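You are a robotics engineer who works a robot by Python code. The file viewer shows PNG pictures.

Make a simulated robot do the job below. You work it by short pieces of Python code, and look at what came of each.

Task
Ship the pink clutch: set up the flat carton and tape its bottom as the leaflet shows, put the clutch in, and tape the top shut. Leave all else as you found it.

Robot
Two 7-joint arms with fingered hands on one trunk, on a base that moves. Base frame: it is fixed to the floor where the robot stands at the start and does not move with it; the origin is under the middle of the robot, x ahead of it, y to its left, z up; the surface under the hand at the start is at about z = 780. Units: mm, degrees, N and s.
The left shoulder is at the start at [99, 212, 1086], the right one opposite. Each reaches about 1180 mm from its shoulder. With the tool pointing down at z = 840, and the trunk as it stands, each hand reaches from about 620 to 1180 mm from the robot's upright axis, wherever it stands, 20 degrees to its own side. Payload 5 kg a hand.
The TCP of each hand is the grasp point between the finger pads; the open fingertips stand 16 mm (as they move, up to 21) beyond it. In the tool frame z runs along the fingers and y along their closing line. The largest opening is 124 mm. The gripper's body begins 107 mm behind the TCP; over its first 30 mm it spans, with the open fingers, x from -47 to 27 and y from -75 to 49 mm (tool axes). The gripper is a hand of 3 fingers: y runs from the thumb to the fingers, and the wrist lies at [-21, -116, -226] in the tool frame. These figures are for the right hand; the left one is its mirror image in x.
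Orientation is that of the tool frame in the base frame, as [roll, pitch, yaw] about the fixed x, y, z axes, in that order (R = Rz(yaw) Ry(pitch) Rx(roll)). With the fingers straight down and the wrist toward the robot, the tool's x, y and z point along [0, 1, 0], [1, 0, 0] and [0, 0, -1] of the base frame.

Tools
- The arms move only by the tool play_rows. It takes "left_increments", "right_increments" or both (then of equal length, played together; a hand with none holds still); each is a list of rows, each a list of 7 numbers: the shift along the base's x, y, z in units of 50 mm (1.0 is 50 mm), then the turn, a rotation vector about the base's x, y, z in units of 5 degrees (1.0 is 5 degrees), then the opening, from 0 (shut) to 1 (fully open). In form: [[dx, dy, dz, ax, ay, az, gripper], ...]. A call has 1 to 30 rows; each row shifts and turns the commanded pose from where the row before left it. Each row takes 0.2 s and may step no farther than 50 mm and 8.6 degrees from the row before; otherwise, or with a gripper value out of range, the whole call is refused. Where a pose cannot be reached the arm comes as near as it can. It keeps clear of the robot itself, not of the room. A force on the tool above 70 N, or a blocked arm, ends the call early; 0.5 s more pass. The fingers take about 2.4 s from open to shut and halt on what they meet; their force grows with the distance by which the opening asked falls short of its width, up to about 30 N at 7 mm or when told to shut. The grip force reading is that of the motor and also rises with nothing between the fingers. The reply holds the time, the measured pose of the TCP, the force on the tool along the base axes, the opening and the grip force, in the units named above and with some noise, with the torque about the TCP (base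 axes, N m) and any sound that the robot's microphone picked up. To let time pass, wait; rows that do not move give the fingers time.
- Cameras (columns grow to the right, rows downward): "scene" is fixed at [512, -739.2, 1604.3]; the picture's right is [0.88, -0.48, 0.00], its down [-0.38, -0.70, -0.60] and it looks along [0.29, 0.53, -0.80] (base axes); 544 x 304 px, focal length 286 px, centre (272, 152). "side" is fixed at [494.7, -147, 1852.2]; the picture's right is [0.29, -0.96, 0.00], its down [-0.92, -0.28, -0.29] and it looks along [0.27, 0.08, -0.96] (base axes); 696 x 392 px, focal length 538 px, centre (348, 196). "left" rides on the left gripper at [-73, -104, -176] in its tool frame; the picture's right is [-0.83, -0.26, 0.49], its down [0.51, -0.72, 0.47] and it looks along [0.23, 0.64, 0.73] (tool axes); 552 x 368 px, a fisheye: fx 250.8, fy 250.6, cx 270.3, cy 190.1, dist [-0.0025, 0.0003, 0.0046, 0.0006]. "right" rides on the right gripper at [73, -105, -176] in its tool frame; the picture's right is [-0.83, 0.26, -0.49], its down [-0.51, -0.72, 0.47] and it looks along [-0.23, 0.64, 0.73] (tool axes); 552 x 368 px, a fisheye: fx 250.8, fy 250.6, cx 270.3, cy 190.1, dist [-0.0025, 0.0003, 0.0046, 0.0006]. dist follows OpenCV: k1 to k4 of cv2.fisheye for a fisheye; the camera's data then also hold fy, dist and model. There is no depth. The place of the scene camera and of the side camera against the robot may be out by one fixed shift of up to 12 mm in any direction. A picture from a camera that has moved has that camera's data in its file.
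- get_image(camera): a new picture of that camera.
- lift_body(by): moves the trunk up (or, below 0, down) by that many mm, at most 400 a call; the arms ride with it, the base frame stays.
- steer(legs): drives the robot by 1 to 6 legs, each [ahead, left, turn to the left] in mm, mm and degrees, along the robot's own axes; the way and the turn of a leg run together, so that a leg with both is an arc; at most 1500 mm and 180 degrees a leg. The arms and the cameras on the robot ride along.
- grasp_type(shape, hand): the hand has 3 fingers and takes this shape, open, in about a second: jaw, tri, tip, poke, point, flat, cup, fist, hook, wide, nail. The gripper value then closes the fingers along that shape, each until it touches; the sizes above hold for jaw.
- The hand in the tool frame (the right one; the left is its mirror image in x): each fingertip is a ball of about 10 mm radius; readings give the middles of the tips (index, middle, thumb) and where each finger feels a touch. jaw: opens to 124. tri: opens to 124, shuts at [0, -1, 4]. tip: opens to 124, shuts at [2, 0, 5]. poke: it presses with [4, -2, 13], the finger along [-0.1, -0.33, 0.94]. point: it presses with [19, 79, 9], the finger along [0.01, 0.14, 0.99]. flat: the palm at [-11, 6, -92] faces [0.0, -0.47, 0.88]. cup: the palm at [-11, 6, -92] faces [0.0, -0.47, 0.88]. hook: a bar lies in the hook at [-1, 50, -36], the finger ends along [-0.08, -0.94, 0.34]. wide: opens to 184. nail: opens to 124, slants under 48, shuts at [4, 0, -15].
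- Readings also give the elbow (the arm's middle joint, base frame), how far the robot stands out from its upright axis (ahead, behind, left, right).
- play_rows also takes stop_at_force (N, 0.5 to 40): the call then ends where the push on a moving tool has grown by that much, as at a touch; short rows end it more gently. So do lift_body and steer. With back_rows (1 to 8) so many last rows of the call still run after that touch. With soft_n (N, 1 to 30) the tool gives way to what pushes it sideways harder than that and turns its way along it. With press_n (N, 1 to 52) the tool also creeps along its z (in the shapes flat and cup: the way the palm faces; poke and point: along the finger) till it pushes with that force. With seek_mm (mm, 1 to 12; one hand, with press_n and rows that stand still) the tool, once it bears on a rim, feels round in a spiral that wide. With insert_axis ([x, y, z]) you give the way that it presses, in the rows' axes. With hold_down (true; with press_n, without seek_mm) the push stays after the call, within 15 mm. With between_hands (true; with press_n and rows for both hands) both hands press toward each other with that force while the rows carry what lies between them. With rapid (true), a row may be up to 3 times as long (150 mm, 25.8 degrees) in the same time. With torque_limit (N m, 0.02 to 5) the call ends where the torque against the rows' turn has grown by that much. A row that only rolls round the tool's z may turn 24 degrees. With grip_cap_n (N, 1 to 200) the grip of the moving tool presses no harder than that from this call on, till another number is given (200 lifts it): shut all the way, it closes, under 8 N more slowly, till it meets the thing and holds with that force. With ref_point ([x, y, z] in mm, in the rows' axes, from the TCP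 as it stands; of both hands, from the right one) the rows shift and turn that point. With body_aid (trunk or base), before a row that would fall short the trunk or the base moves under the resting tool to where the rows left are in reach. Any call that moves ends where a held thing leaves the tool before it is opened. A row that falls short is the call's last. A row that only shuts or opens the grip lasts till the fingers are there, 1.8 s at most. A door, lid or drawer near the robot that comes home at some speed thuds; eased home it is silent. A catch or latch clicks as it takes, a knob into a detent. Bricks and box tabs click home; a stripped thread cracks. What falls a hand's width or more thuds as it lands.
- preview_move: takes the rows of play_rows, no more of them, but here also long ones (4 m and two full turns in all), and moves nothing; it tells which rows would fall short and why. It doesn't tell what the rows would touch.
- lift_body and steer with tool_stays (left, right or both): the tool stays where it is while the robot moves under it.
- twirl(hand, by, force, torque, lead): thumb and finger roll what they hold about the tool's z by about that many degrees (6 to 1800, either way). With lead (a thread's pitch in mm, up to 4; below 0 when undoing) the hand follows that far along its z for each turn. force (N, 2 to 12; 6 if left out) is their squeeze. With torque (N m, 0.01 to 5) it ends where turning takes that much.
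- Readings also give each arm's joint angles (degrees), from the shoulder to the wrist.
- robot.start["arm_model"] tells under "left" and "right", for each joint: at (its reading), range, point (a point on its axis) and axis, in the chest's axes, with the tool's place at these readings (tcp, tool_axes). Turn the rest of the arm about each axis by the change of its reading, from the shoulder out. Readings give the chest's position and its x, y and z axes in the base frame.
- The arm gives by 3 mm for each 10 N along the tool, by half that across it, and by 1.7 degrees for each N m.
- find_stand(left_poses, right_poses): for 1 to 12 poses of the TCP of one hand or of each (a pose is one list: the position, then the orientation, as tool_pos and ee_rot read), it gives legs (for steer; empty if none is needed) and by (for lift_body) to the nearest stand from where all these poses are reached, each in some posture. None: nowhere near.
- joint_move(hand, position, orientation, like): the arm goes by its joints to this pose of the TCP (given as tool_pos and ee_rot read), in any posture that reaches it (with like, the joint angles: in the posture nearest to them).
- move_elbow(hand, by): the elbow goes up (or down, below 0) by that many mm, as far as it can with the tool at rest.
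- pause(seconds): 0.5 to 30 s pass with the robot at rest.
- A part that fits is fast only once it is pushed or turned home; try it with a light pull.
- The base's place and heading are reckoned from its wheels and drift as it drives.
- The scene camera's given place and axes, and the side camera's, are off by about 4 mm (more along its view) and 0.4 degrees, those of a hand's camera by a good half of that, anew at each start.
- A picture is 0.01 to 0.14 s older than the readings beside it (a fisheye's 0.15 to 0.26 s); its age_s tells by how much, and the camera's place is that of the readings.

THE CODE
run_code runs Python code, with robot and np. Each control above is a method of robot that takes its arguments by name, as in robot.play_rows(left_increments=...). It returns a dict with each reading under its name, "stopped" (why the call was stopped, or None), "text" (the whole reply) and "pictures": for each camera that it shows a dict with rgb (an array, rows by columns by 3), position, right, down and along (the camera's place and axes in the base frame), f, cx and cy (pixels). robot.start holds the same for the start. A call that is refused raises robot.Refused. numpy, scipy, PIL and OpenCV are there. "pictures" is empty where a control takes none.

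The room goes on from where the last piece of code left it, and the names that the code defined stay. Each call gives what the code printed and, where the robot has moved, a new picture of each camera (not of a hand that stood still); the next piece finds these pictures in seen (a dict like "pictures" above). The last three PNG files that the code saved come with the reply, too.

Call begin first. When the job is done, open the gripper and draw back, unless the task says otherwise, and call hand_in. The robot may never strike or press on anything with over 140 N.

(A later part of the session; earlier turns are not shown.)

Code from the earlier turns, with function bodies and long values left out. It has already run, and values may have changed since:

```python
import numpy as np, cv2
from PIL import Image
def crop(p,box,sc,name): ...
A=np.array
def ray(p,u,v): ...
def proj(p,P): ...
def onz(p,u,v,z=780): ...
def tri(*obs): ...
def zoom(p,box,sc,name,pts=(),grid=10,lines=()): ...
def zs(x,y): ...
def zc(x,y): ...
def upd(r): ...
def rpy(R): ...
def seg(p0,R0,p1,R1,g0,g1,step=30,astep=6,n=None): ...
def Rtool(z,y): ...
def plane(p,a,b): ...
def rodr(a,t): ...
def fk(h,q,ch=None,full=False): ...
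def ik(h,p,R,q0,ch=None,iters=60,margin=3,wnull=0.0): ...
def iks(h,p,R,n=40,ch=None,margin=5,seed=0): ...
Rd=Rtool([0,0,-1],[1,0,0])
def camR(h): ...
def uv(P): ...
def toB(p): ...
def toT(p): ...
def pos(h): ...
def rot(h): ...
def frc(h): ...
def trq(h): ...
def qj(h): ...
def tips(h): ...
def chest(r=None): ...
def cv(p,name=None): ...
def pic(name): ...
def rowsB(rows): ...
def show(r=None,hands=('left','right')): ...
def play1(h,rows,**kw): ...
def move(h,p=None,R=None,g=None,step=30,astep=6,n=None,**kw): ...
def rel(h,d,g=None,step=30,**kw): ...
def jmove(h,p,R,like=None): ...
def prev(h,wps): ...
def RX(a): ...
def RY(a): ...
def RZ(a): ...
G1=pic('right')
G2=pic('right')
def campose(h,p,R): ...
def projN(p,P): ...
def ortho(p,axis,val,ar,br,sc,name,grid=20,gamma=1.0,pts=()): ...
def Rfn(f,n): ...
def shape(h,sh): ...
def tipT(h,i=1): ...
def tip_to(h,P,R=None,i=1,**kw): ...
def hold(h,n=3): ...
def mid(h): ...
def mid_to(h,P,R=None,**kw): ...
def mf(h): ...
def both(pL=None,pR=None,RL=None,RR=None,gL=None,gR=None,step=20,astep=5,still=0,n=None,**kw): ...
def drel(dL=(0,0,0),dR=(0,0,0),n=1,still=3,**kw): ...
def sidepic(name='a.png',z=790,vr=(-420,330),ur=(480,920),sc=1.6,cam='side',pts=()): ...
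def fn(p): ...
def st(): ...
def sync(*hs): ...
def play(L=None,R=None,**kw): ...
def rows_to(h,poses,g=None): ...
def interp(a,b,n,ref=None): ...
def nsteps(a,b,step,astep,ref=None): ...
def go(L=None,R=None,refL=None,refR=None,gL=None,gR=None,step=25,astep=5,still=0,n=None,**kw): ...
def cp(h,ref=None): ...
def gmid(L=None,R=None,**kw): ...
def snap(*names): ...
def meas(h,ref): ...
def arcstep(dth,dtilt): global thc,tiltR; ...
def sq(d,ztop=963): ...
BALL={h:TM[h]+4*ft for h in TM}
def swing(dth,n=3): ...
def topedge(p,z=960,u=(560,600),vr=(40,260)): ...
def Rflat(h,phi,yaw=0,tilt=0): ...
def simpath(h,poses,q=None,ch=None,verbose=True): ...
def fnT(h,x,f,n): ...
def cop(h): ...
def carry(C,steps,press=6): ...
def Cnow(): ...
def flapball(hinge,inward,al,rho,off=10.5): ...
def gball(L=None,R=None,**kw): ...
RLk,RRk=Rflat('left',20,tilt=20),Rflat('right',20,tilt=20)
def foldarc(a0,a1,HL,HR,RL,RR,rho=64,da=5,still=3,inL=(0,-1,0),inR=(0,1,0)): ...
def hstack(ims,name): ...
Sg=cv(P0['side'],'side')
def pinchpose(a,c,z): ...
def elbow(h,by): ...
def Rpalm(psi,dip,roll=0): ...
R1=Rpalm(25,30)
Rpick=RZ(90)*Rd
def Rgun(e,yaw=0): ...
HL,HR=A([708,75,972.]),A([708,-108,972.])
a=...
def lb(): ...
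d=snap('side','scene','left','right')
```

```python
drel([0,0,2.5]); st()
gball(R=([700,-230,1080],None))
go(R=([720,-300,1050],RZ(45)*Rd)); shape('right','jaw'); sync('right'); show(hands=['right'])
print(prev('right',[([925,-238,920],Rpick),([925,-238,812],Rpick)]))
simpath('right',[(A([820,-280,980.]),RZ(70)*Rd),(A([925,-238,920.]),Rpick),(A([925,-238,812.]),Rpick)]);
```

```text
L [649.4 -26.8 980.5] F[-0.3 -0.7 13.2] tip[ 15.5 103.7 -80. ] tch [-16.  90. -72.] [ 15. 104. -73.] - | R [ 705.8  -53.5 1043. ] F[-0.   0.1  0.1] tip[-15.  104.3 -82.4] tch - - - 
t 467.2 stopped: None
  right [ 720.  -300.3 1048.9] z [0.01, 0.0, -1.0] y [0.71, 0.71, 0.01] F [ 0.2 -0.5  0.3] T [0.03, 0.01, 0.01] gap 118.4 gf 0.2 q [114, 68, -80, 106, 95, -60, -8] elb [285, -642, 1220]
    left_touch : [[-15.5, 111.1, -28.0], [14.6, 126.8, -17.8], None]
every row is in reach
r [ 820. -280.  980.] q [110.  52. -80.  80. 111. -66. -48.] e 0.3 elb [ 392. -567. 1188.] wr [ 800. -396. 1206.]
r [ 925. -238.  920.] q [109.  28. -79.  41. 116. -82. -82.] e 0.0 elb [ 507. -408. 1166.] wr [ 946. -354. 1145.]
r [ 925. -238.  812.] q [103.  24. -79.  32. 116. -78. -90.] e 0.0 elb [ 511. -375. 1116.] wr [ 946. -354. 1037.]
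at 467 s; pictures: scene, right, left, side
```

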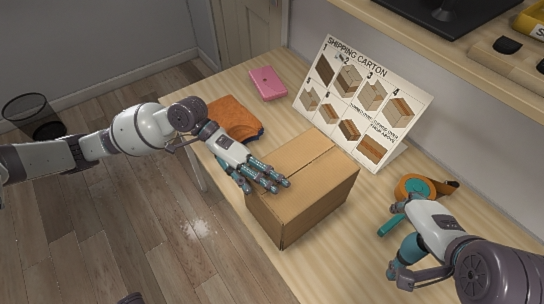

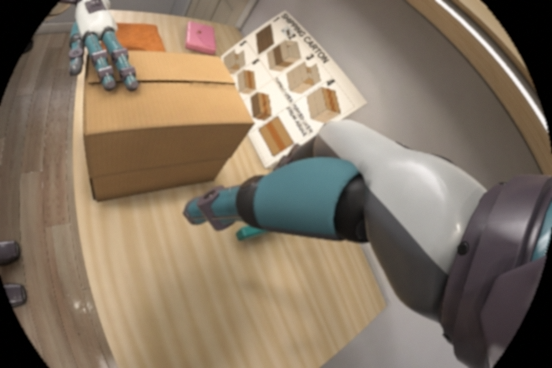

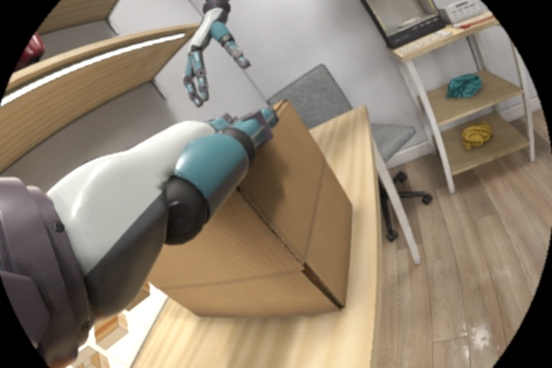

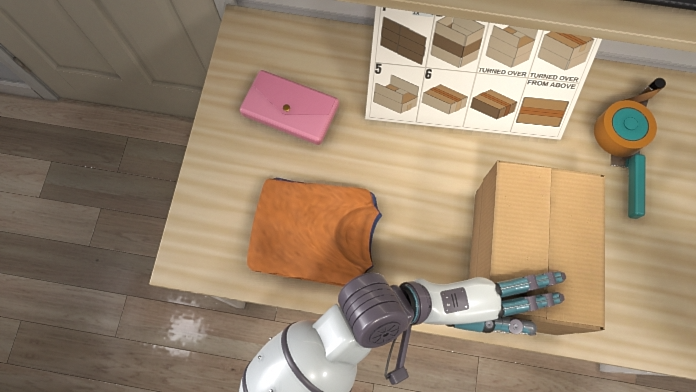

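```python
go(R=([820,-280,980],RZ(70)*Rd),gR=0.5); go(R=([925,-238,900],Rpick),still=4); show()
G4=pic('right')
hl=[([830,v,824],[958,v,824]) for v in(-228,-248)]+[([830,-228,824],[830,-248,824]),([830,-248,824],[830,-248,795]),([830,-248,795],[958,-248,795])]
zoom(G4,(130,130,400,368),4,'a.png',lines=hl,pts=tips('right'))
hstack([ortho(p,'z',824,(-290,-190),(810,1000),3.5,None,gamma=0.8,grid=10) for p in(Sg,G1,G2,G4)],'b.png')
```

```text
t 471.2 stopped: None
  left [597.5  66.  901.6] z [0.16, -0.41, -0.9] y [0.32, -0.84, 0.44] F [-0.1 -0.5 10.2] T [-0.97, -0.34, -0.05] gap 118.8 gf 0.0 q [45, 39, -21, 123, 78, -61, -30] elb [217, 505, 875]
  right [ 924.2 -235.5  902.4] z [0.0, -0.0, -1.0] y [0.0, 1.0, -0.0] F [-0.6  0.2 -0.4] T [0.01, -0.0, -0.02] gap 62.1 gf 0.1 q [107, 28, -76, 40, 114, -81, -82] elb [507, -402, 1150]
    left_mean force : [-0.25, -1.02, 10.95]
    left_touch : [[-15.3, 113.6, -26.7], [15.6, 127.4, -17.7], None]
    right_mean force : [0.16, -0.08, -0.18]
at 471 s; pictures: scene, right, left, side, a.png, b.png
```

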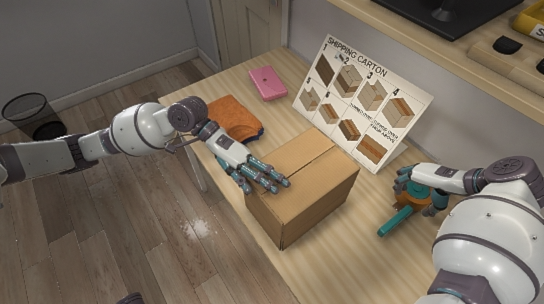

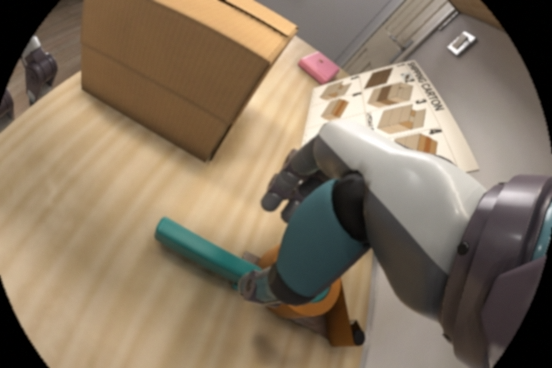

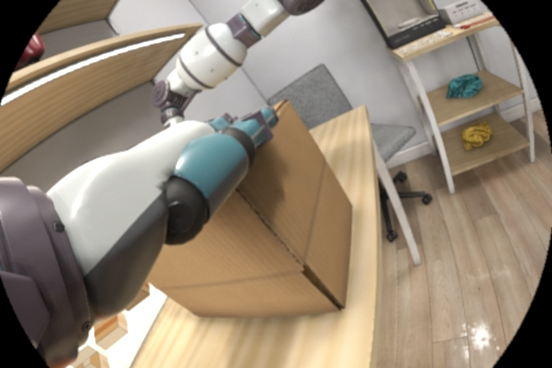

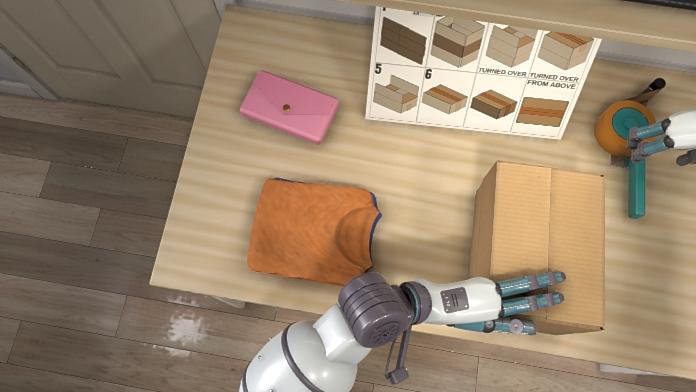

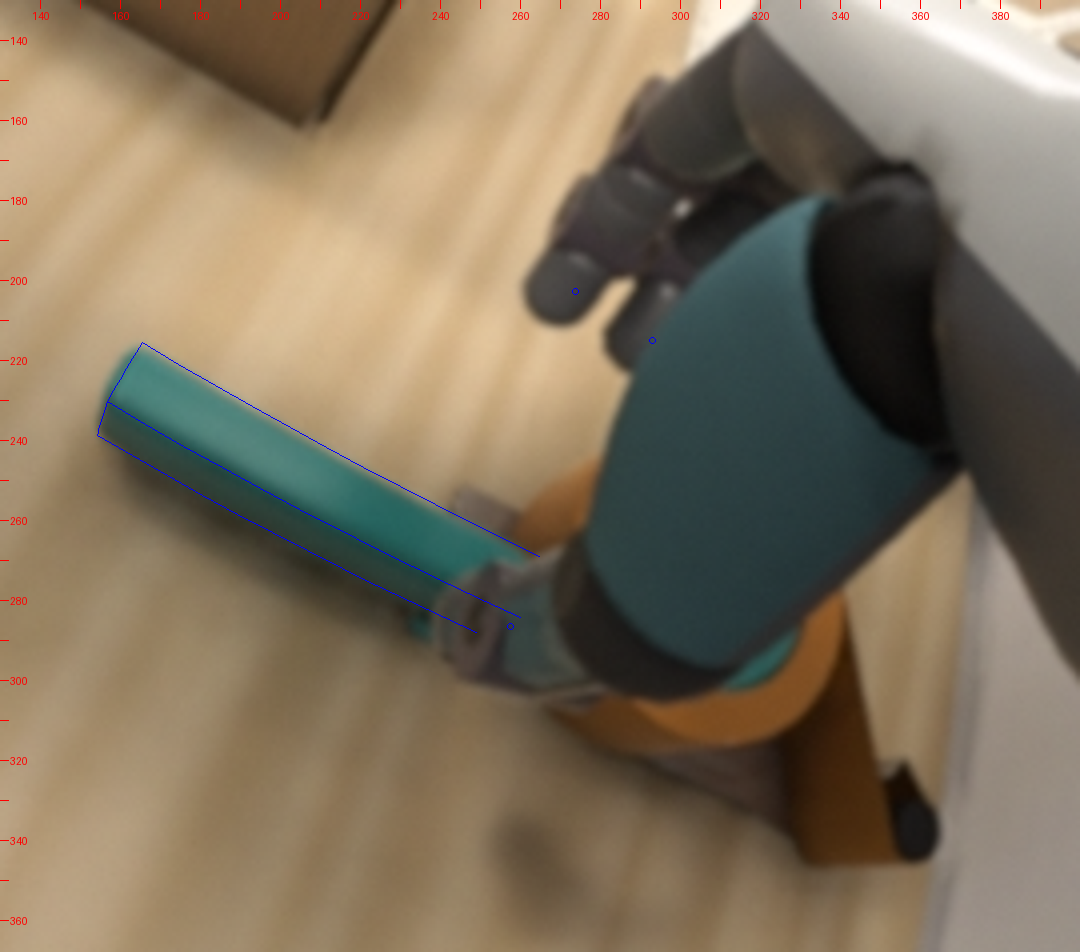

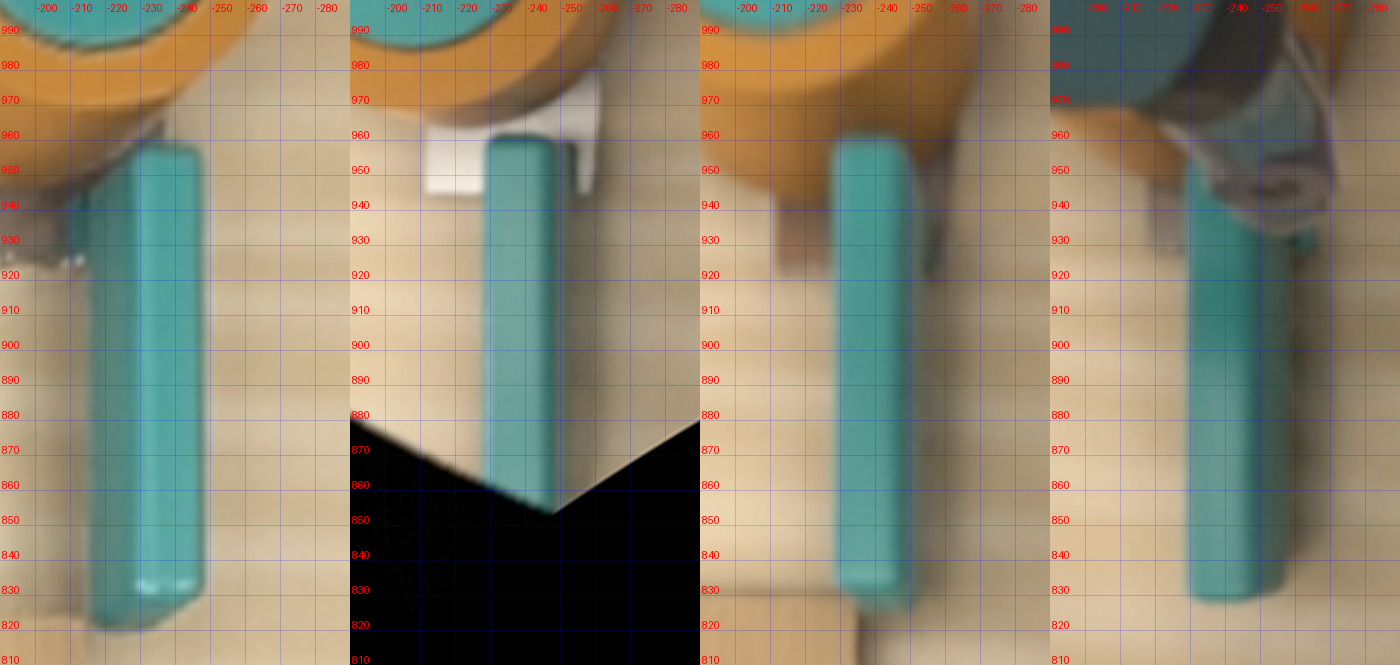

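```python
off=pos('right')-cp('right'); print(off)
go(R=([931,-239.5,850],None),gR=0.38,still=2)
r=go(R=([931,-239.5,811],None),step=5,stop_at_force=5,still=2); show(hands=['right'])
if not r['stopped']:
    r=play(R=[[0,0,0,0,0,0,0.0]]*8,grip_cap_n=200); show(hands=['right']); print(tips('right'))
    GP0=(pos('right'),rot('right')); G5=pic('right')
    for i in range(3):
        r=play(R=[[0,0,3/50,0,0,0,0]]*2+[[0,0,0,0,0,0,0]]*3); print(pos('right'),mf('right'),trq('right').round(2).tolist(),r['stopped'],r.get('right_touch'))
    G6=pic('right'); 
    def crop2(p,box,sc): 
        im=Image.fromarray(p['rgb']).crop(box); return im.resize((int(im.width*sc),int(im.height*sc)),Image.BICUBIC)
    hstack([crop2(p,(100,100,400,368),2.5) for p in(G5,G6)],'a.png')
```

```text
[-0.8  2.5  2.4]
t 474.7 stopped: None
  right [ 930.4 -239.   811.6] z [0.0, -0.0, -1.0] y [0.0, 1.0, -0.0] F [ 0.5 -0.8  0.8] T [0.01, -0.0, -0.01] gap 47.6 gf 0.0 q [102, 22, -77, 28, 114, -79, -92] elb [514, -359, 1117]
    left_mean force : [-0.44, -0.84, 11.75]
    left_touch : [[-15.7, 112.0, -27.0], [14.6, 127.2, -18.5], None]
    right_mean force : [-0.13, -0.27, -0.2]
t 478.2 stopped: None
  right [ 930.6 -238.8  811.4] z [0.0, -0.0, -1.0] y [0.0, 1.0, -0.0] F [ 0.8 -0.2 -0.4] T [0.04, -0.06, -0.01] gap 15.7 gf 30.3 q [102, 22, -77, 28, 114, -79, -92] elb [514, -359, 1117]
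    left_mean force : [-0.24, -0.55, 11.33]
    left_touch : [[-15.1, 113.3, -21.9], [14.5, 126.7, -16.1], None]
    right_mean force : [-0.17, 0.23, 0.09]
    right_touch : [[7.6, 10.4, 5.0], [-15.9, 9.8, 4.6], [-0.4, -12.2, 4.0]]
[[ 922.2 -221.9  806.7]
 [ 947.1 -221.   805.8]
 [ 931.  -258.7  808.9]]
[ 930.8 -239.2  815.1] [-0.2  0.5 -2.6] [-0.1, 0.05, 0.02] None [[7.0, 10.3, 5.0], [-16.2, 9.6, 5.0], [0.1, -11.7, 4.0]]
[ 929.9 -239.1  822.8] [ 0.1  0.  -3.1] [-0.09, 0.16, 0.05] None [[7.8, 11.5, 4.2], [-15.7, 10.9, 4.8], [0.5, -11.0, 3.0]]
[ 929.9 -238.4  829.1] [-0.1 -0.3 -3.7] [-0.14, 0.17, 0.01] None [[8.2, 9.9, 3.3], [-15.2, 11.2, 5.5], [-0.7, -10.8, 3.2]]
at 482 s; pictures: scene, right, left, side, a.png
```

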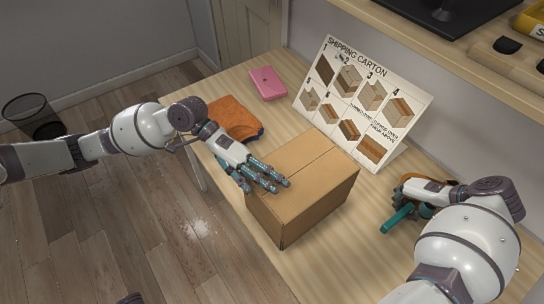

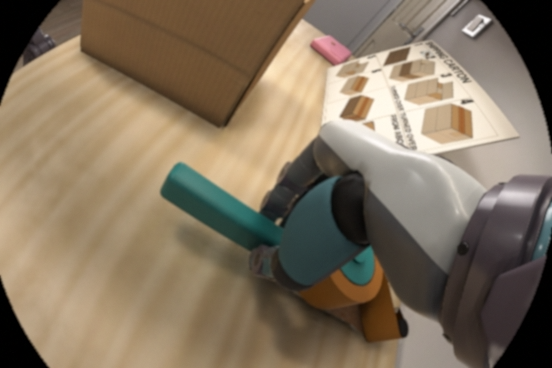

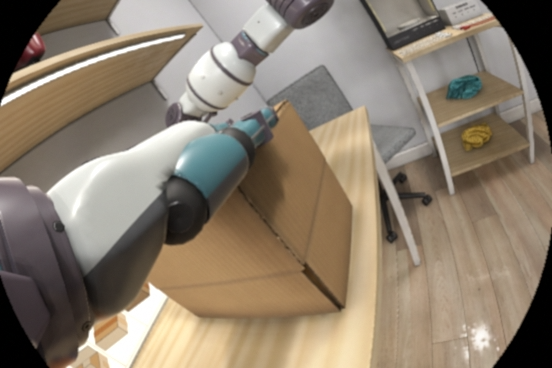

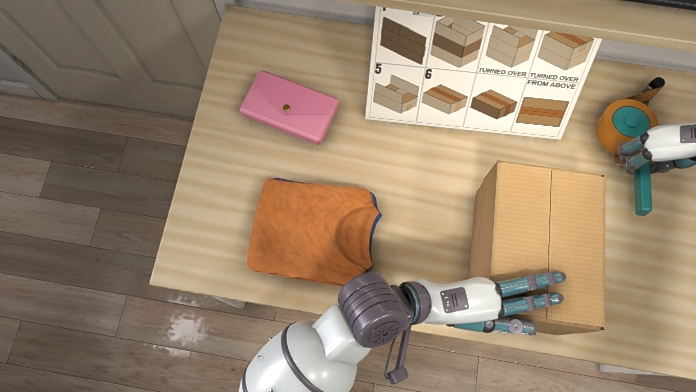

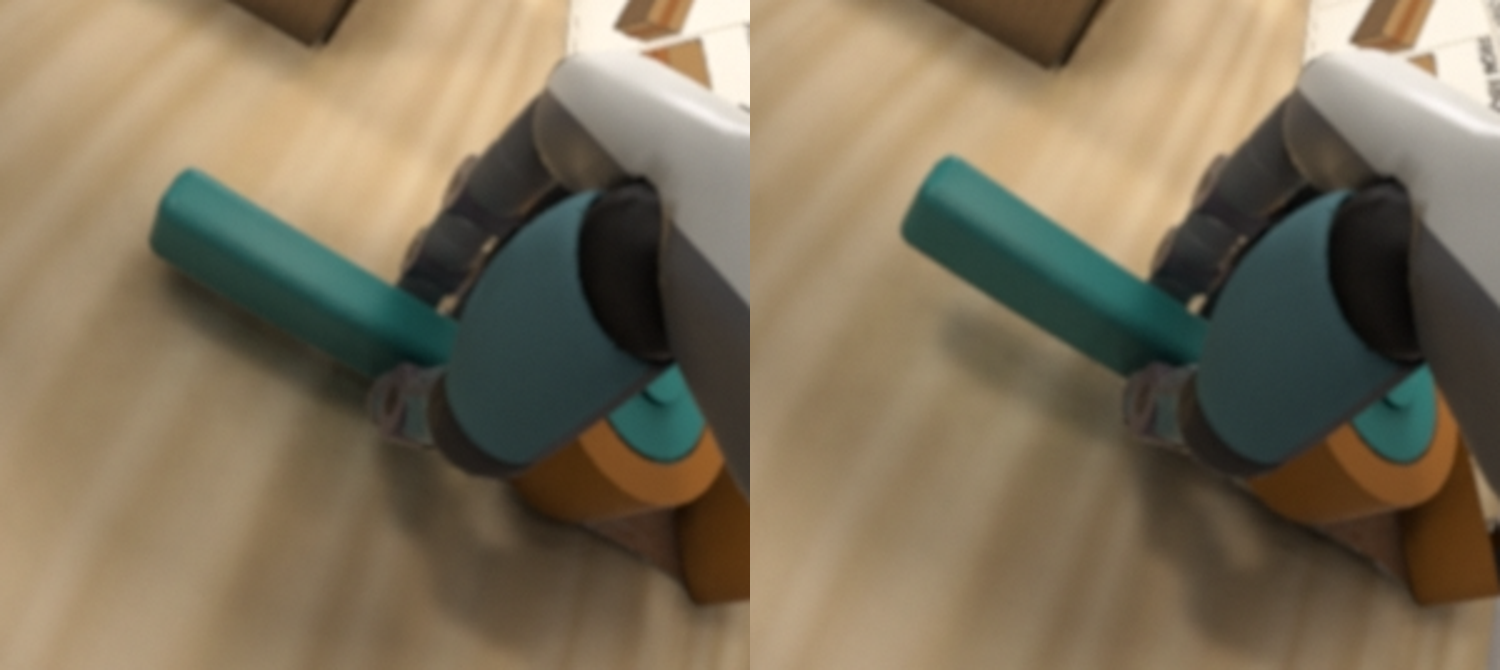

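```python
r=go(R=([931,-239.5,811],None),step=4,still=3); print(mf('right'),trq('right'))
r=play(R=[[0,0,0,0,0,0,0.38]]*5); go(R=([915,-239.5,900],None),still=1)
for yaw in (50,60,70,90):
    R=RZ(yaw)*Rd; p=A([1017,-211,815.])+R.apply([4,0,0])
    print(yaw,prev('right',[(p+[0,0,70],R),(p,R)])); simpath('right',[(p+[0,0,70],R),(p,R)])
d=snap(); hstack([ortho(p,'z',836,(-320,-130),(810,1170),2.4,None,gamma=0.7) for p in(Sg,d['side'])],'a.png'); show()
```

```text
[-0.6 -0.3 -0.6] [ 0. -0. -0.]
50 every row is in reach
r [1014. -208.  885.] q [107.  24. -81.  37. 106. -57. -46.] e 0.2 elb [ 519. -374. 1153.] wr [ 956. -311. 1111.]
r [1014. -208.  815.] q [103.  21. -80.  31. 107. -54. -52.] e 0.3 elb [ 521. -348. 1119.] wr [ 955. -311. 1040.]
60 right hand would fall short: row 5 (row 5: the arm is stretched; short by 22.0 mm and 0.0 degrees; the last pose is in reach with the trunk moved by -50.0 mm; with body_aid the robot looks for a place from which the rows are in reach)
r [1014. -209.  885.] q [108.  19. -78.  25. 110. -65. -63.] e 0.1 elb [ 533. -331. 1156.] wr [ 974. -320. 1110.]
r [1014. -209.  815.] q [105.  11. -76.   9. 112. -65. -74.] e 1.7 elb [ 541. -267. 1132.] wr [ 971. -319. 1041.]
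70 right hand would fall short: row 2, 3, 4 (row 2: the arm is stretched; short by 25.0 mm and 4.0 degrees; the last pose is in reach with the trunk moved by -100.0 mm; with body_aid the robot looks for a place from which the rows are in reach)
r [1013. -210.  885.] q [110.   9. -77.   5. 115. -75. -82.] e 12.8 elb [ 549. -253. 1171.] wr [ 982. -323. 1110.]
r [1013. -210.  815.] q [105.   9. -78.   5. 117. -71. -85.] e 28.4 elb [ 543. -253. 1134.] wr [ 970. -322. 1039.]
90 right hand would fall short: row 1, 2, 3, 4 (row 1: the arm is stretched; short by 6.0 mm and 0.0 degrees; the last pose is in reach with the trunk moved by -250.0 mm; with body_aid the robot looks for a place from which the rows are in reach)
r [1013. -211.  885.] q [110.   9. -78.   5. 116. -86. -98.] e 51.8 elb [ 549. -252. 1173.] wr [ 983. -320. 1114.]
r [1013. -211.  815.] q [ 106.    9.  -79.    5.  119.  -82. -100.] e 62.3 elb [ 544. -251. 1137.] wr [ 972. -318. 1046.]
t 488.4 stopped: None
  left [596.2  66.  901.1] z [0.16, -0.41, -0.9] y [0.32, -0.84, 0.44] F [-0.5 -0.9 10.4] T [-0.97, -0.4, -0.05] gap 0.1 gf 0.1 q [45, 39, -21, 123, 78, -61, -30] elb [218, 501, 875]
  right [ 913.1 -239.3  899.7] z [0.0, 0.0, -1.0] y [0.0, 1.0, 0.0] F [0.4 1.  0.3] T [-0.01, -0.01, 0.03] gap 45.5 gf 0.0 q [106, 30, -76, 44, 114, -80, -81] elb [498, -420, 1150]
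    left_touch : [[-16.3, 111.9, -27.1], [15.0, 127.5, -17.8], None]
at 488 s; pictures: scene, right, side, a.png
```

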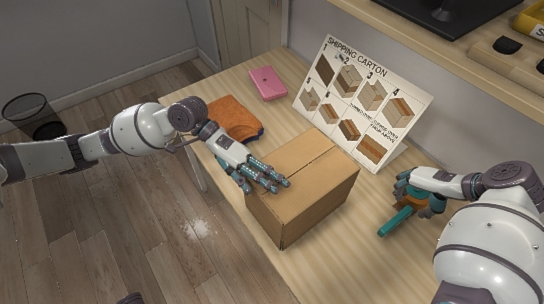

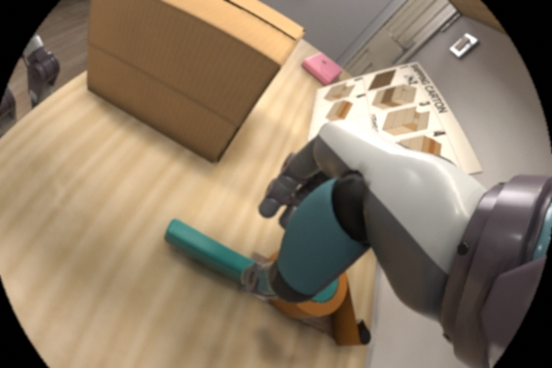

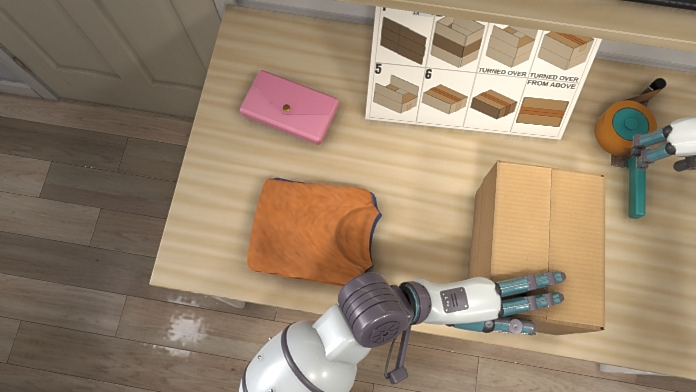

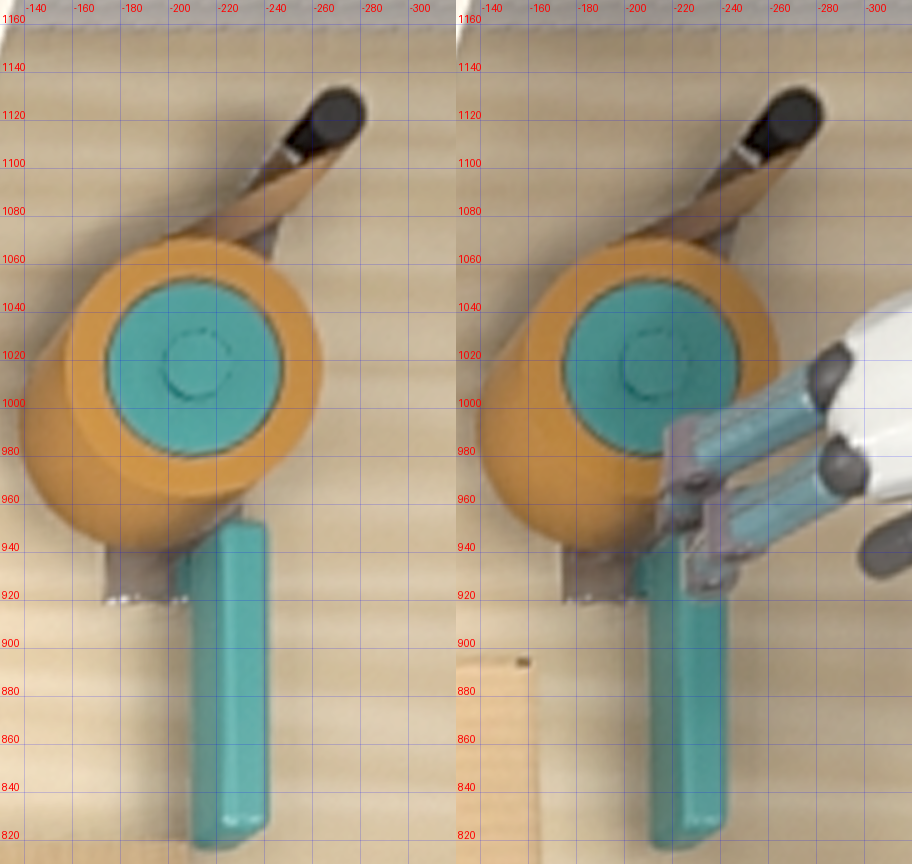

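```python
RollC=A([1017.5,-211.5,815.]); Rg=RZ(55)*Rd; pg=RollC+Rg.apply([3,0,0])
print(prev('right',[(pg+[0,0,70],Rg),(pg,Rg)]))
go(R=(pg+[0,0,70],Rg),gR=1.0,still=5); show(hands=['right']); print(pos('right')-cp('right'),tips('right'))
G7=pic('right')
def circ(c,r,n=24): 
    P=[A(c)+r*A([np.cos(t),np.sin(t),0]) for t in np.linspace(0,2*np.pi,n+1)]; return list(zip(P[:-1],P[1:]))
zoom(G7,(130,130,430,368),4,'a.png',lines=circ([1017.5,-211.5,834],53),pts=tips('right'))
```

```text
every row is in reach
t 490.9 stopped: None
  right [1012.6 -209.7  884. ] z [0.0, -0.0, -1.0] y [0.57, 0.82, -0.0] F [ 0.1  0.1 -0.2] T [0.03, -0.01, -0.03] gap 115.5 gf 0.1 q [107, 21, -79, 31, 108, -61, -55] elb [525, -351, 1150]
    left_mean force : [0.17, -0.33, 11.03]
    left_touch : [[-16.4, 112.2, -25.5], [15.0, 126.0, -17.6], None]
    right_mean force : [0.03, -0.14, -0.07]
[-2.4  0.1 -1. ] [[1046.2 -146.1  880. ]
 [1067.1 -160.   878.4]
 [ 971.3 -268.9  881.5]]
at 491 s; pictures: scene, right, left, side, a.png
```

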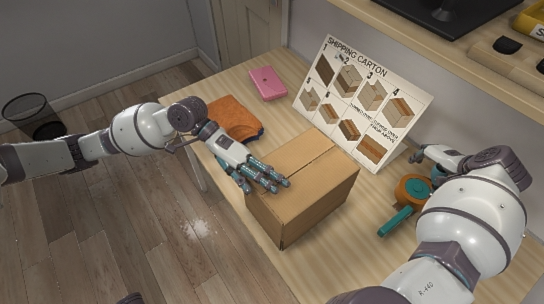

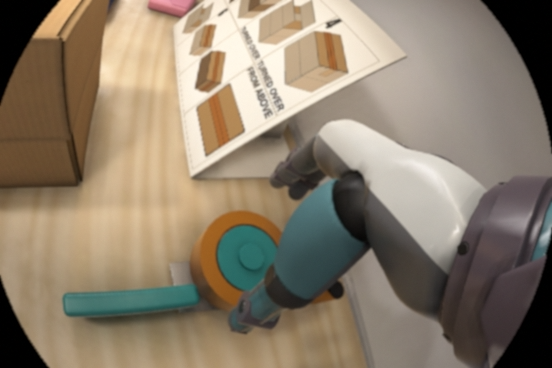

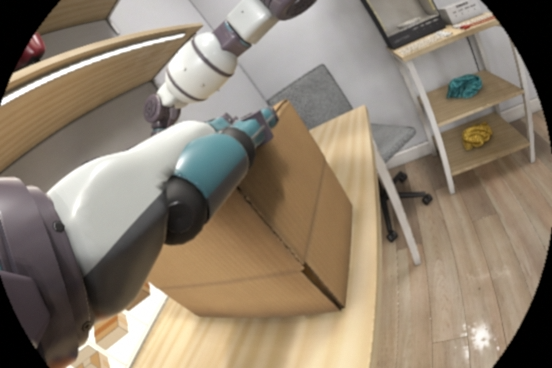

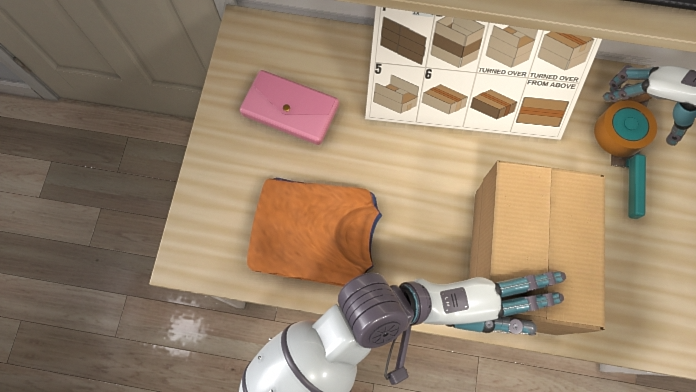

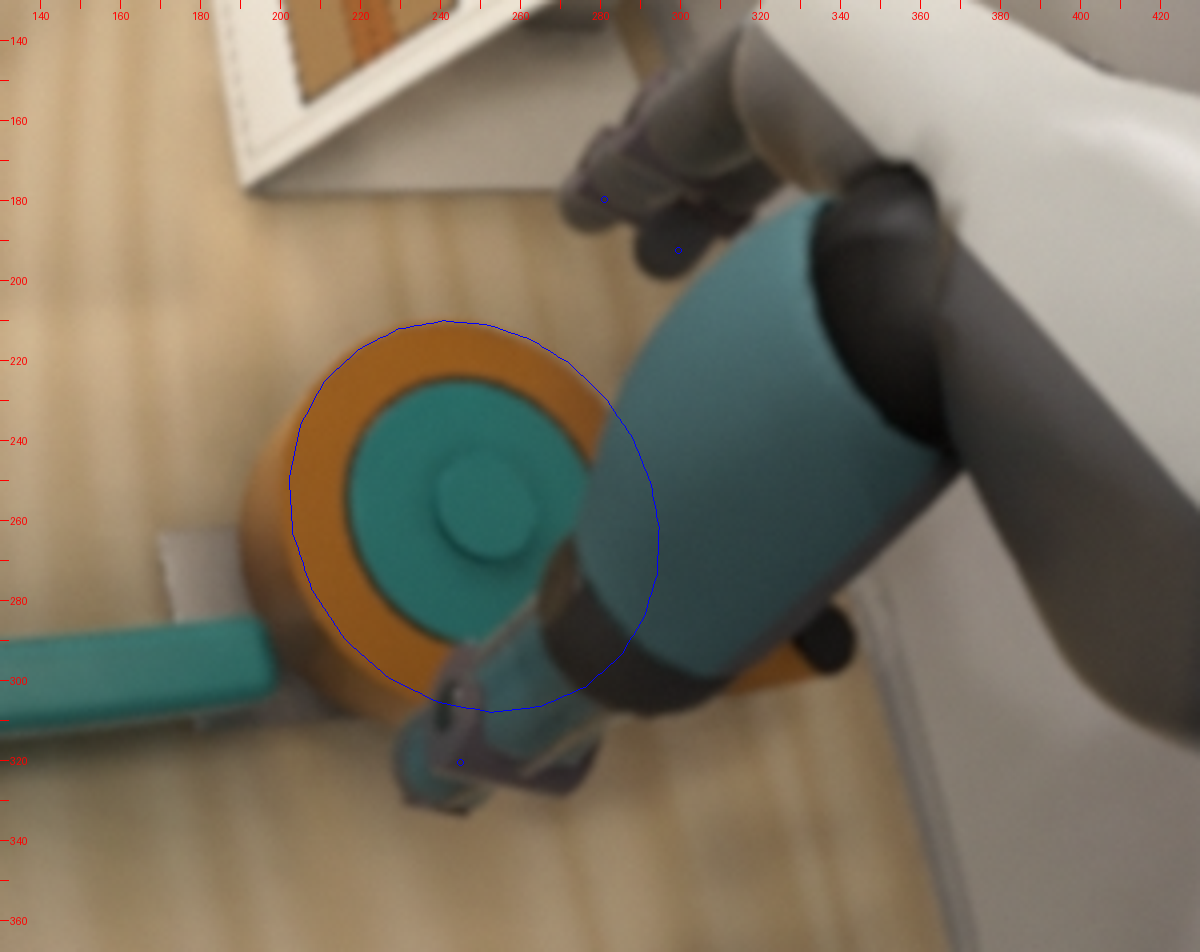

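```python
pg2=pg+[2.0,0,0]
go(R=(pg2+[0,0,40],Rg),still=2)
r=go(R=(pg2,Rg),step=3,stop_at_force=3,still=2); show(hands=['right']); print(tips('right'))
G8=pic('right'); zoom(G8,(100,100,430,368),3.5,'a.png',pts=tips('right'))
```

```text
t 497.5 stopped: None
  right [1016.3 -210.5  815.5] z [0.0, -0.0, -1.0] y [0.57, 0.82, -0.0] F [-0.3  0.9  0.1] T [-0.01, 0.01, 0.02] gap 115.5 gf 0.0 q [104, 15, -75, 18, 108, -61, -64] elb [534, -299, 1122]
    left_mean force : [0.23, -0.98, 11.64]
    left_touch : [[-15.0, 112.3, -25.9], [14.5, 126.1, -17.9], None]
    right_mean force : [-0.24, 0.44, 0.01]
[[1050.  -147.   811.5]
 [1070.9 -160.9  809.9]
 [ 975.1 -269.8  813. ]]
at 498 s; pictures: scene, right, side, a.png
```

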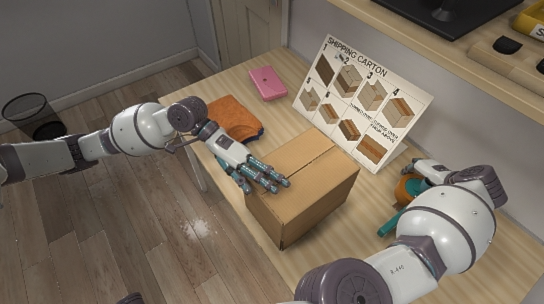

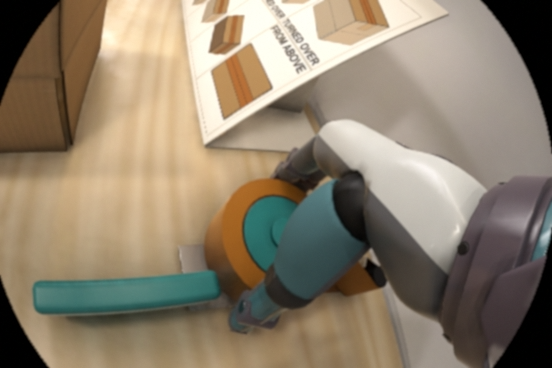

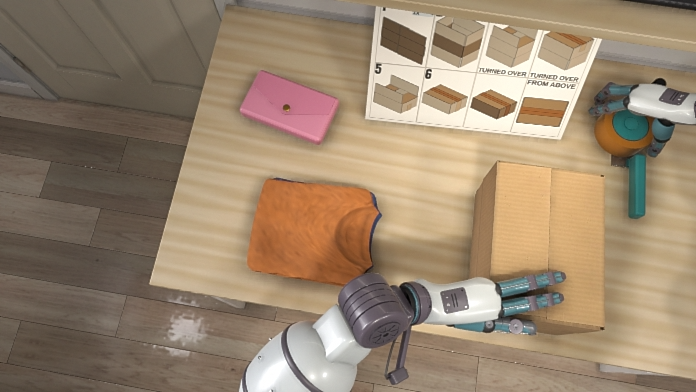

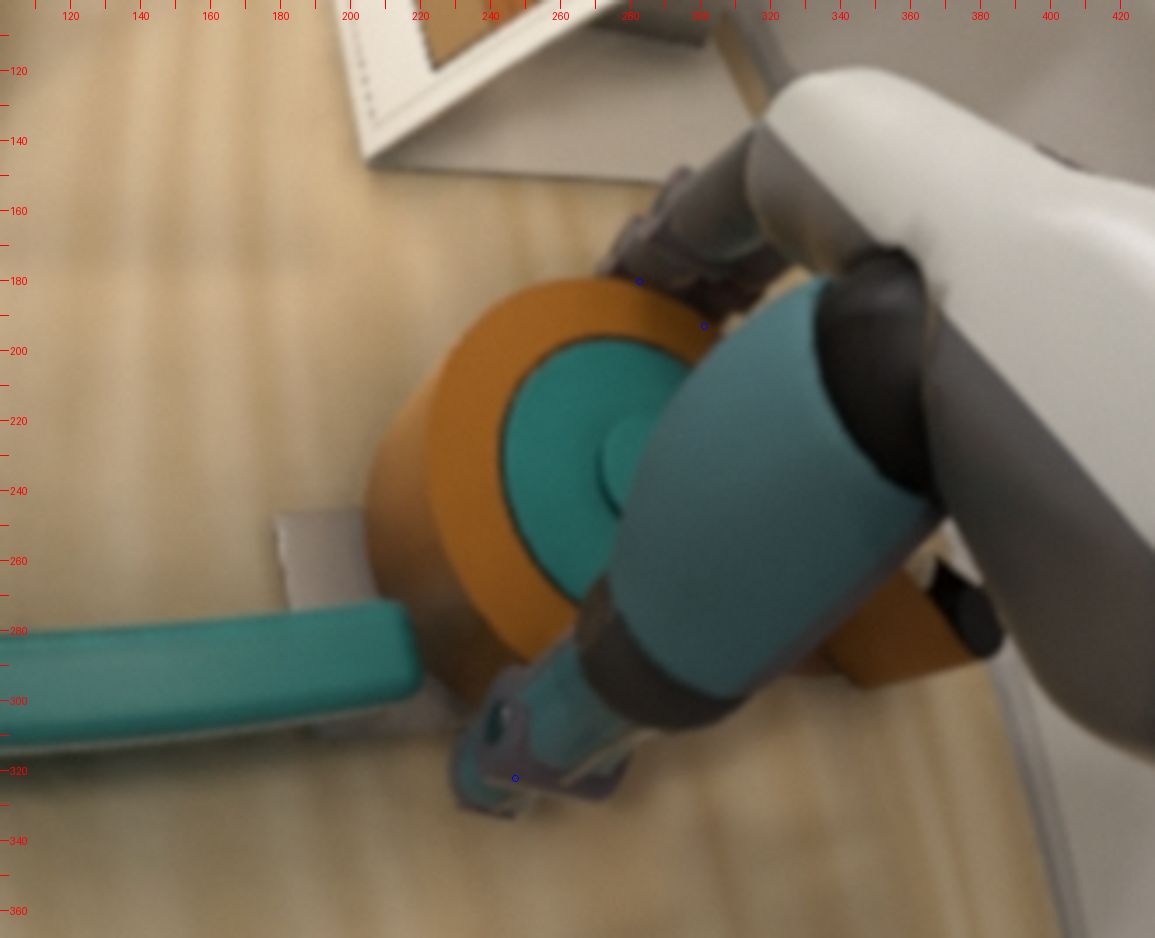

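```python
r=play(R=[[0,0,0,0,0,0,0.0]]*6,grip_cap_n=200); show(hands=['right']); print(tips('right'))
GP0=(pos('right'),rot('right')); G9=pic('right'); Sg2=pic('side')
for i in range(3):
    r=play(R=[[-0.02,0,3/50,0,0,0,0]]*2+[[0,0,0,0,0,0,0]]*3); print(pos('right'),mf('right'),trq('right').round(2).tolist(),r['stopped'],r.get('right_touch'))
r=go(R=(cp('right')+[-10,0,10],RZ(-8)*Rg),n=4,still=3); print(pos('right'),mf('right'),trq('right').round(2).tolist(),r['stopped'],r.get('right_touch'))
G10=pic('right')
hstack([crop2(p,(20,140,420,368),2.2) for p in(G9,G10)],'a.png')
```

```text
t 501.6 stopped: None
  right [1016.5 -210.7  816. ] z [0.0, -0.0, -1.0] y [0.57, 0.82, -0.0] F [-1.5 -0.4  1. ] T [-0.05, -0.03, -0.05] gap 103.2 gf 30.0 q [104, 15, -75, 18, 108, -60, -64] elb [534, -300, 1125]
    left_mean force : [-0.45, -0.17, 10.91]
    left_touch : [[-15.6, 113.8, -27.4], [15.2, 128.5, -18.5], None]
    right_mean force : [-0.75, -0.23, 0.84]
    right_touch : [[9.5, 52.7, -19.3], [-14.9, 53.9, 5.6], [-0.8, -53.2, -19.0]]
[[1043.7 -156.4  809.8]
 [1063.5 -170.3  811. ]
 [ 982.7 -259.5  812.2]]
[1015.2 -210.5  817.9] [-0.1  0.3 -4.1] [0.05, -0.03, 0.04] None [[8.8, 52.3, -18.6], [-13.5, 54.3, 5.4], [-2.3, -52.5, 2.5]]
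[1013.1 -209.3  825.3] [ 0.1  0.1 -4.2] [0.05, -0.03, -0.01] None [[9.7, 51.6, -18.7], [-13.8, 53.3, 4.7], [-2.5, -52.4, 3.4]]
[1010.6 -208.3  832.6] [-0.2 -0.3 -4.3] [0.02, -0.0, 0.01] None [[9.2, 52.0, -19.4], [-14.0, 54.0, 4.5], [-1.7, -53.2, -18.5]]
[1000.7 -209.3  843.1] [-0.2  0.2 -4. ] [0.01, -0.03, -0.03] None [[8.9, 52.9, -19.1], [-14.0, 54.2, 5.3], [-1.9, -53.7, -19.1]]
at 508 s; pictures: scene, right, side, a.png
```

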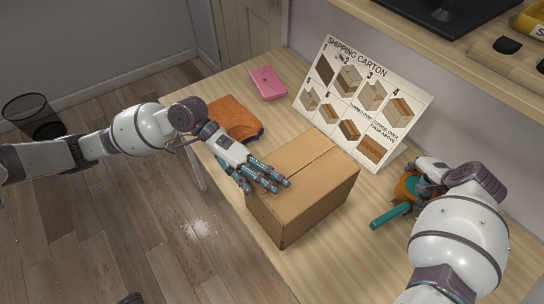

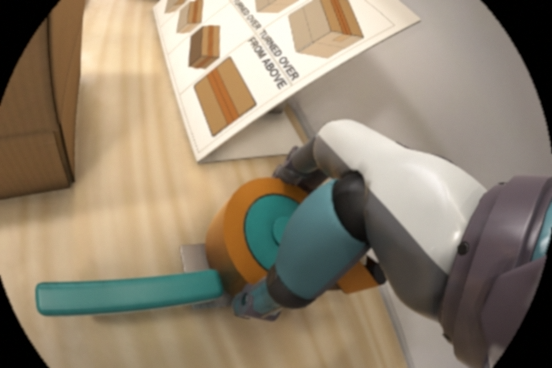

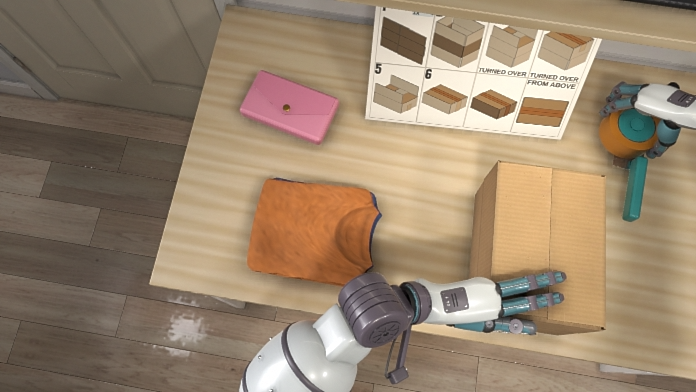

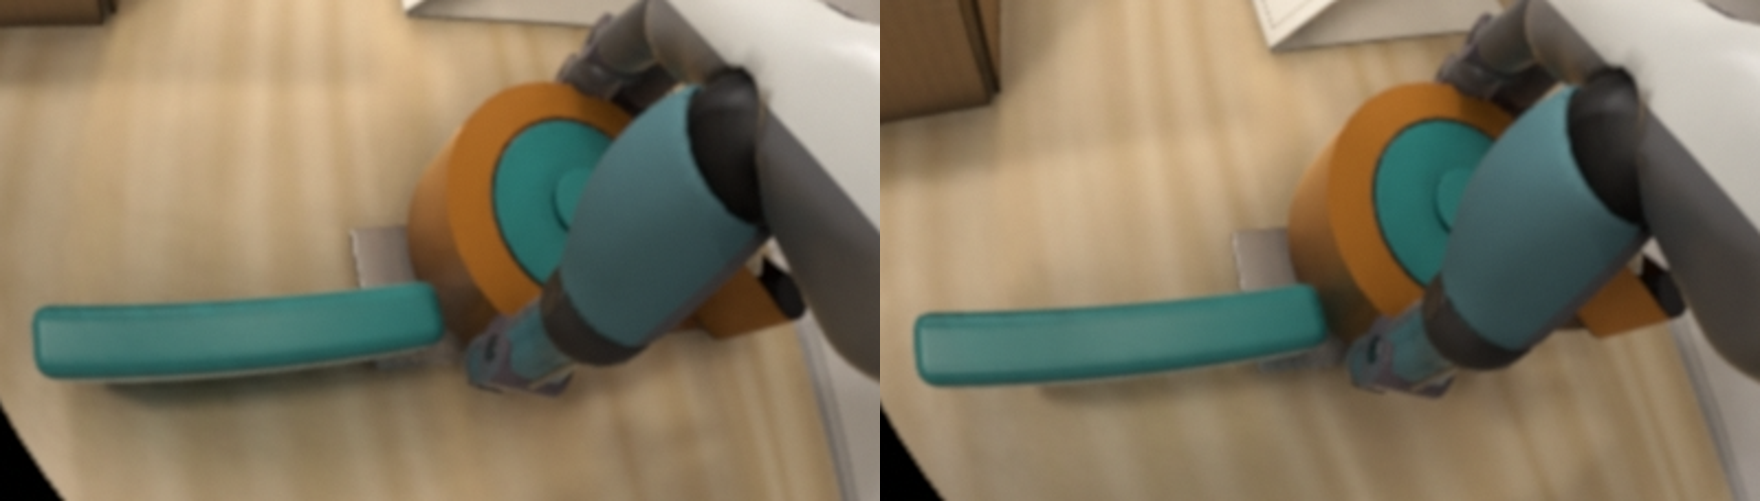

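```python
hstack([ortho(p,'z',836,(-320,-130),(810,1170),2.4,None,gamma=0.7) for p in(Sg2,G9)],'a.png')
GUN0=A([1121.,-270,810.5])
Rtg=GP0[1].inv()*Rpick; ptg=GP0[1].inv().apply(GUN0-GP0[0]); print(ptg,Rtg.as_rotvec(degrees=True))
def gunhand(c,e,yaw=0,roll=0):
    Rh=RZ(yaw)*RX(roll)*Rgun(e)*Rtg.inv(); return (A(c,float)-Rh.apply(ptg),Rh)
def gunnow(): return pos('right')+rot('right').apply(ptg), rot('right')*Rtg
def gunmodel(c,R):
    L=[]
    def cc(x,y,r,z,n=20):
        P=[A([x+r*np.cos(t),y+r*np.sin(t),z]) for t in np.linspace(0,2*np.pi,n+1)]; return list(zip(P[:-1],P[1:]))
    for z in(-26,26): L+=cc(0,0,11.5,z,12)
    for z in(-24,24): L+=cc(103.5,58.5,53,z)
    for y in(22,42):
        for z in(-13.5,15.5): L.append((A([161,y,z]),A([292,y,z])))
    for x in(161,292): L+=[(A([x,22,-13.5]),A([x,42,-13.5])),(A([x,22,15.5]),A([x,42,15.5])),(A([x,22,-13.5]),A([x,22,15.5])),(A([x,42,-13.5]),A([x,42,15.5]))]
    L.append((A([11,22,-26]),A([11,22,26])))
    return [(c+R.apply(a),c+R.apply(b)) for a,b in L]
show(hands=['right'])
W1=(A([940,-300,960.]),RZ(40)*Rd); W2=gunhand([900,-300,960],90)
mids=interp(W1,W2,4)
simpath('right',[W1]+mids+[gunhand(c,e) for c,e in[([890,-10,960],80),([852,-10,922],70),([852,-10,975],75),([840,-10,986],90),([700,-13,986],110),([575,-16,986],135),([563,-16,975],150),([563,-16,915],150),([563,-16,905],115)]])
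for p,R in mids: print(p+R.apply(ptg),p+R.apply(ptg+Rtg.apply([292,32,0])))
```

```text
[-119.6   10.9    5.9] [ -0.2   0.2 -34.8]
t 508.1 stopped: None
  right [1000.7 -209.3  843.1] z [-0.0, -0.0, -1.0] y [0.68, 0.73, -0.0] F [ 0.4 -0.3 -4.8] T [0.01, -0.03, -0.03] gap 101.6 gf 30.5 q [105, 27, -83, 43, 105, -52, -41] elb [507, -390, 1133]
    left_mean force : [-0.67, -0.26, 10.74]
    left_touch : [[-15.3, 113.5, -26.0], [14.5, 126.9, -18.5], None]
    right_mean force : [-0.2, 0.15, -4.03]
    right_touch : [[8.9, 52.9, -19.1], [-14.0, 54.2, 5.3], [-1.9, -53.7, -19.1]]
r [ 940. -300.  960.] q [113.  44. -86.  66. 100. -54. -23.] e 0.1 elb [ 441. -519. 1197.] wr [ 865. -391. 1185.]
r [ 945. -301.  986.] q [111.  42. -81.  53. 115. -62. -14.] e 0.2 elb [ 454. -501. 1190.] wr [ 894. -448. 1188.]
r [ 950. -303. 1012.] q [109.  40. -78.  45. 126. -66.   0.] e 0.0 elb [ 459. -493. 1176.] wr [ 902. -497. 1169.]
r [ 954. -304. 1038.] q [106.  43. -74.  46. 136. -64.  19.] e 0.0 elb [ 444. -508. 1157.] wr [ 886. -527. 1140.]
r [ 959. -306. 1064.] q [101.  48. -72.  55. 145. -54.  41.] e 0.0 elb [ 411. -541. 1139.] wr [ 853. -531. 1113.]
r [ 967.  -16. 1053.] q [108.  35. -87.  68. 134. -34.  70.] e 0.3 elb [ 483. -453. 1161.] wr [ 870. -241. 1119.]
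r [ 943.  -16. 1000.] q [107.  35. -90.  69. 136. -37.  76.] e 0.0 elb [ 480. -457. 1154.] wr [ 860. -241. 1082.]
r [ 936.  -16. 1061.] q [111.  38. -90.  74. 133. -34.  78.] e 0.0 elb [ 472. -475. 1182.] wr [ 846. -241. 1135.]
r [ 899.  -16. 1090.] q [110.  43. -89.  86. 128. -22.  72.] e 0.1 elb [ 444. -512. 1179.] wr [ 793. -241. 1139.]
r [ 720.  -19. 1104.] q [ 126.   56. -115.  117.  120.   11.   69.] e 0.1 elb [ 366. -590. 1257.] wr [ 603. -244. 1114.]
r [ 543.  -21. 1102.] q [ 128.   64. -130.  138.  110.   37.   45.] e 0.0 elb [ 308. -629. 1247.] wr [ 433. -247. 1061.]
r [ 502.  -21. 1079.] q [ 121.   64. -131.  138.   94.   47.   38.] e 0.1 elb [ 312. -627. 1218.] wr [ 407. -247. 1011.]
r [ 502.  -21. 1019.] q [ 115.   60. -133.  133.   89.   52.   39.] e 0.1 elb [ 334. -612. 1191.] wr [ 406. -247.  951.]
r [ 573.  -22. 1025.] q [ 126.   61. -132.  133.  117.   31.   55.] e 0.0 elb [ 334. -614. 1241.] wr [ 455. -247. 1024.]
[ 999.6 -394.   932.3] [ 773.9 -240.7 1041.3]
[ 963.8 -379.8  921. ] [ 817.8 -232.  1128.6]
[ 927.4 -345.8  928.8] [ 874.5 -253.3 1202.5]
[ 900. -300.  960.] [ 932. -300. 1252.]
at 508 s; pictures: a.png
```

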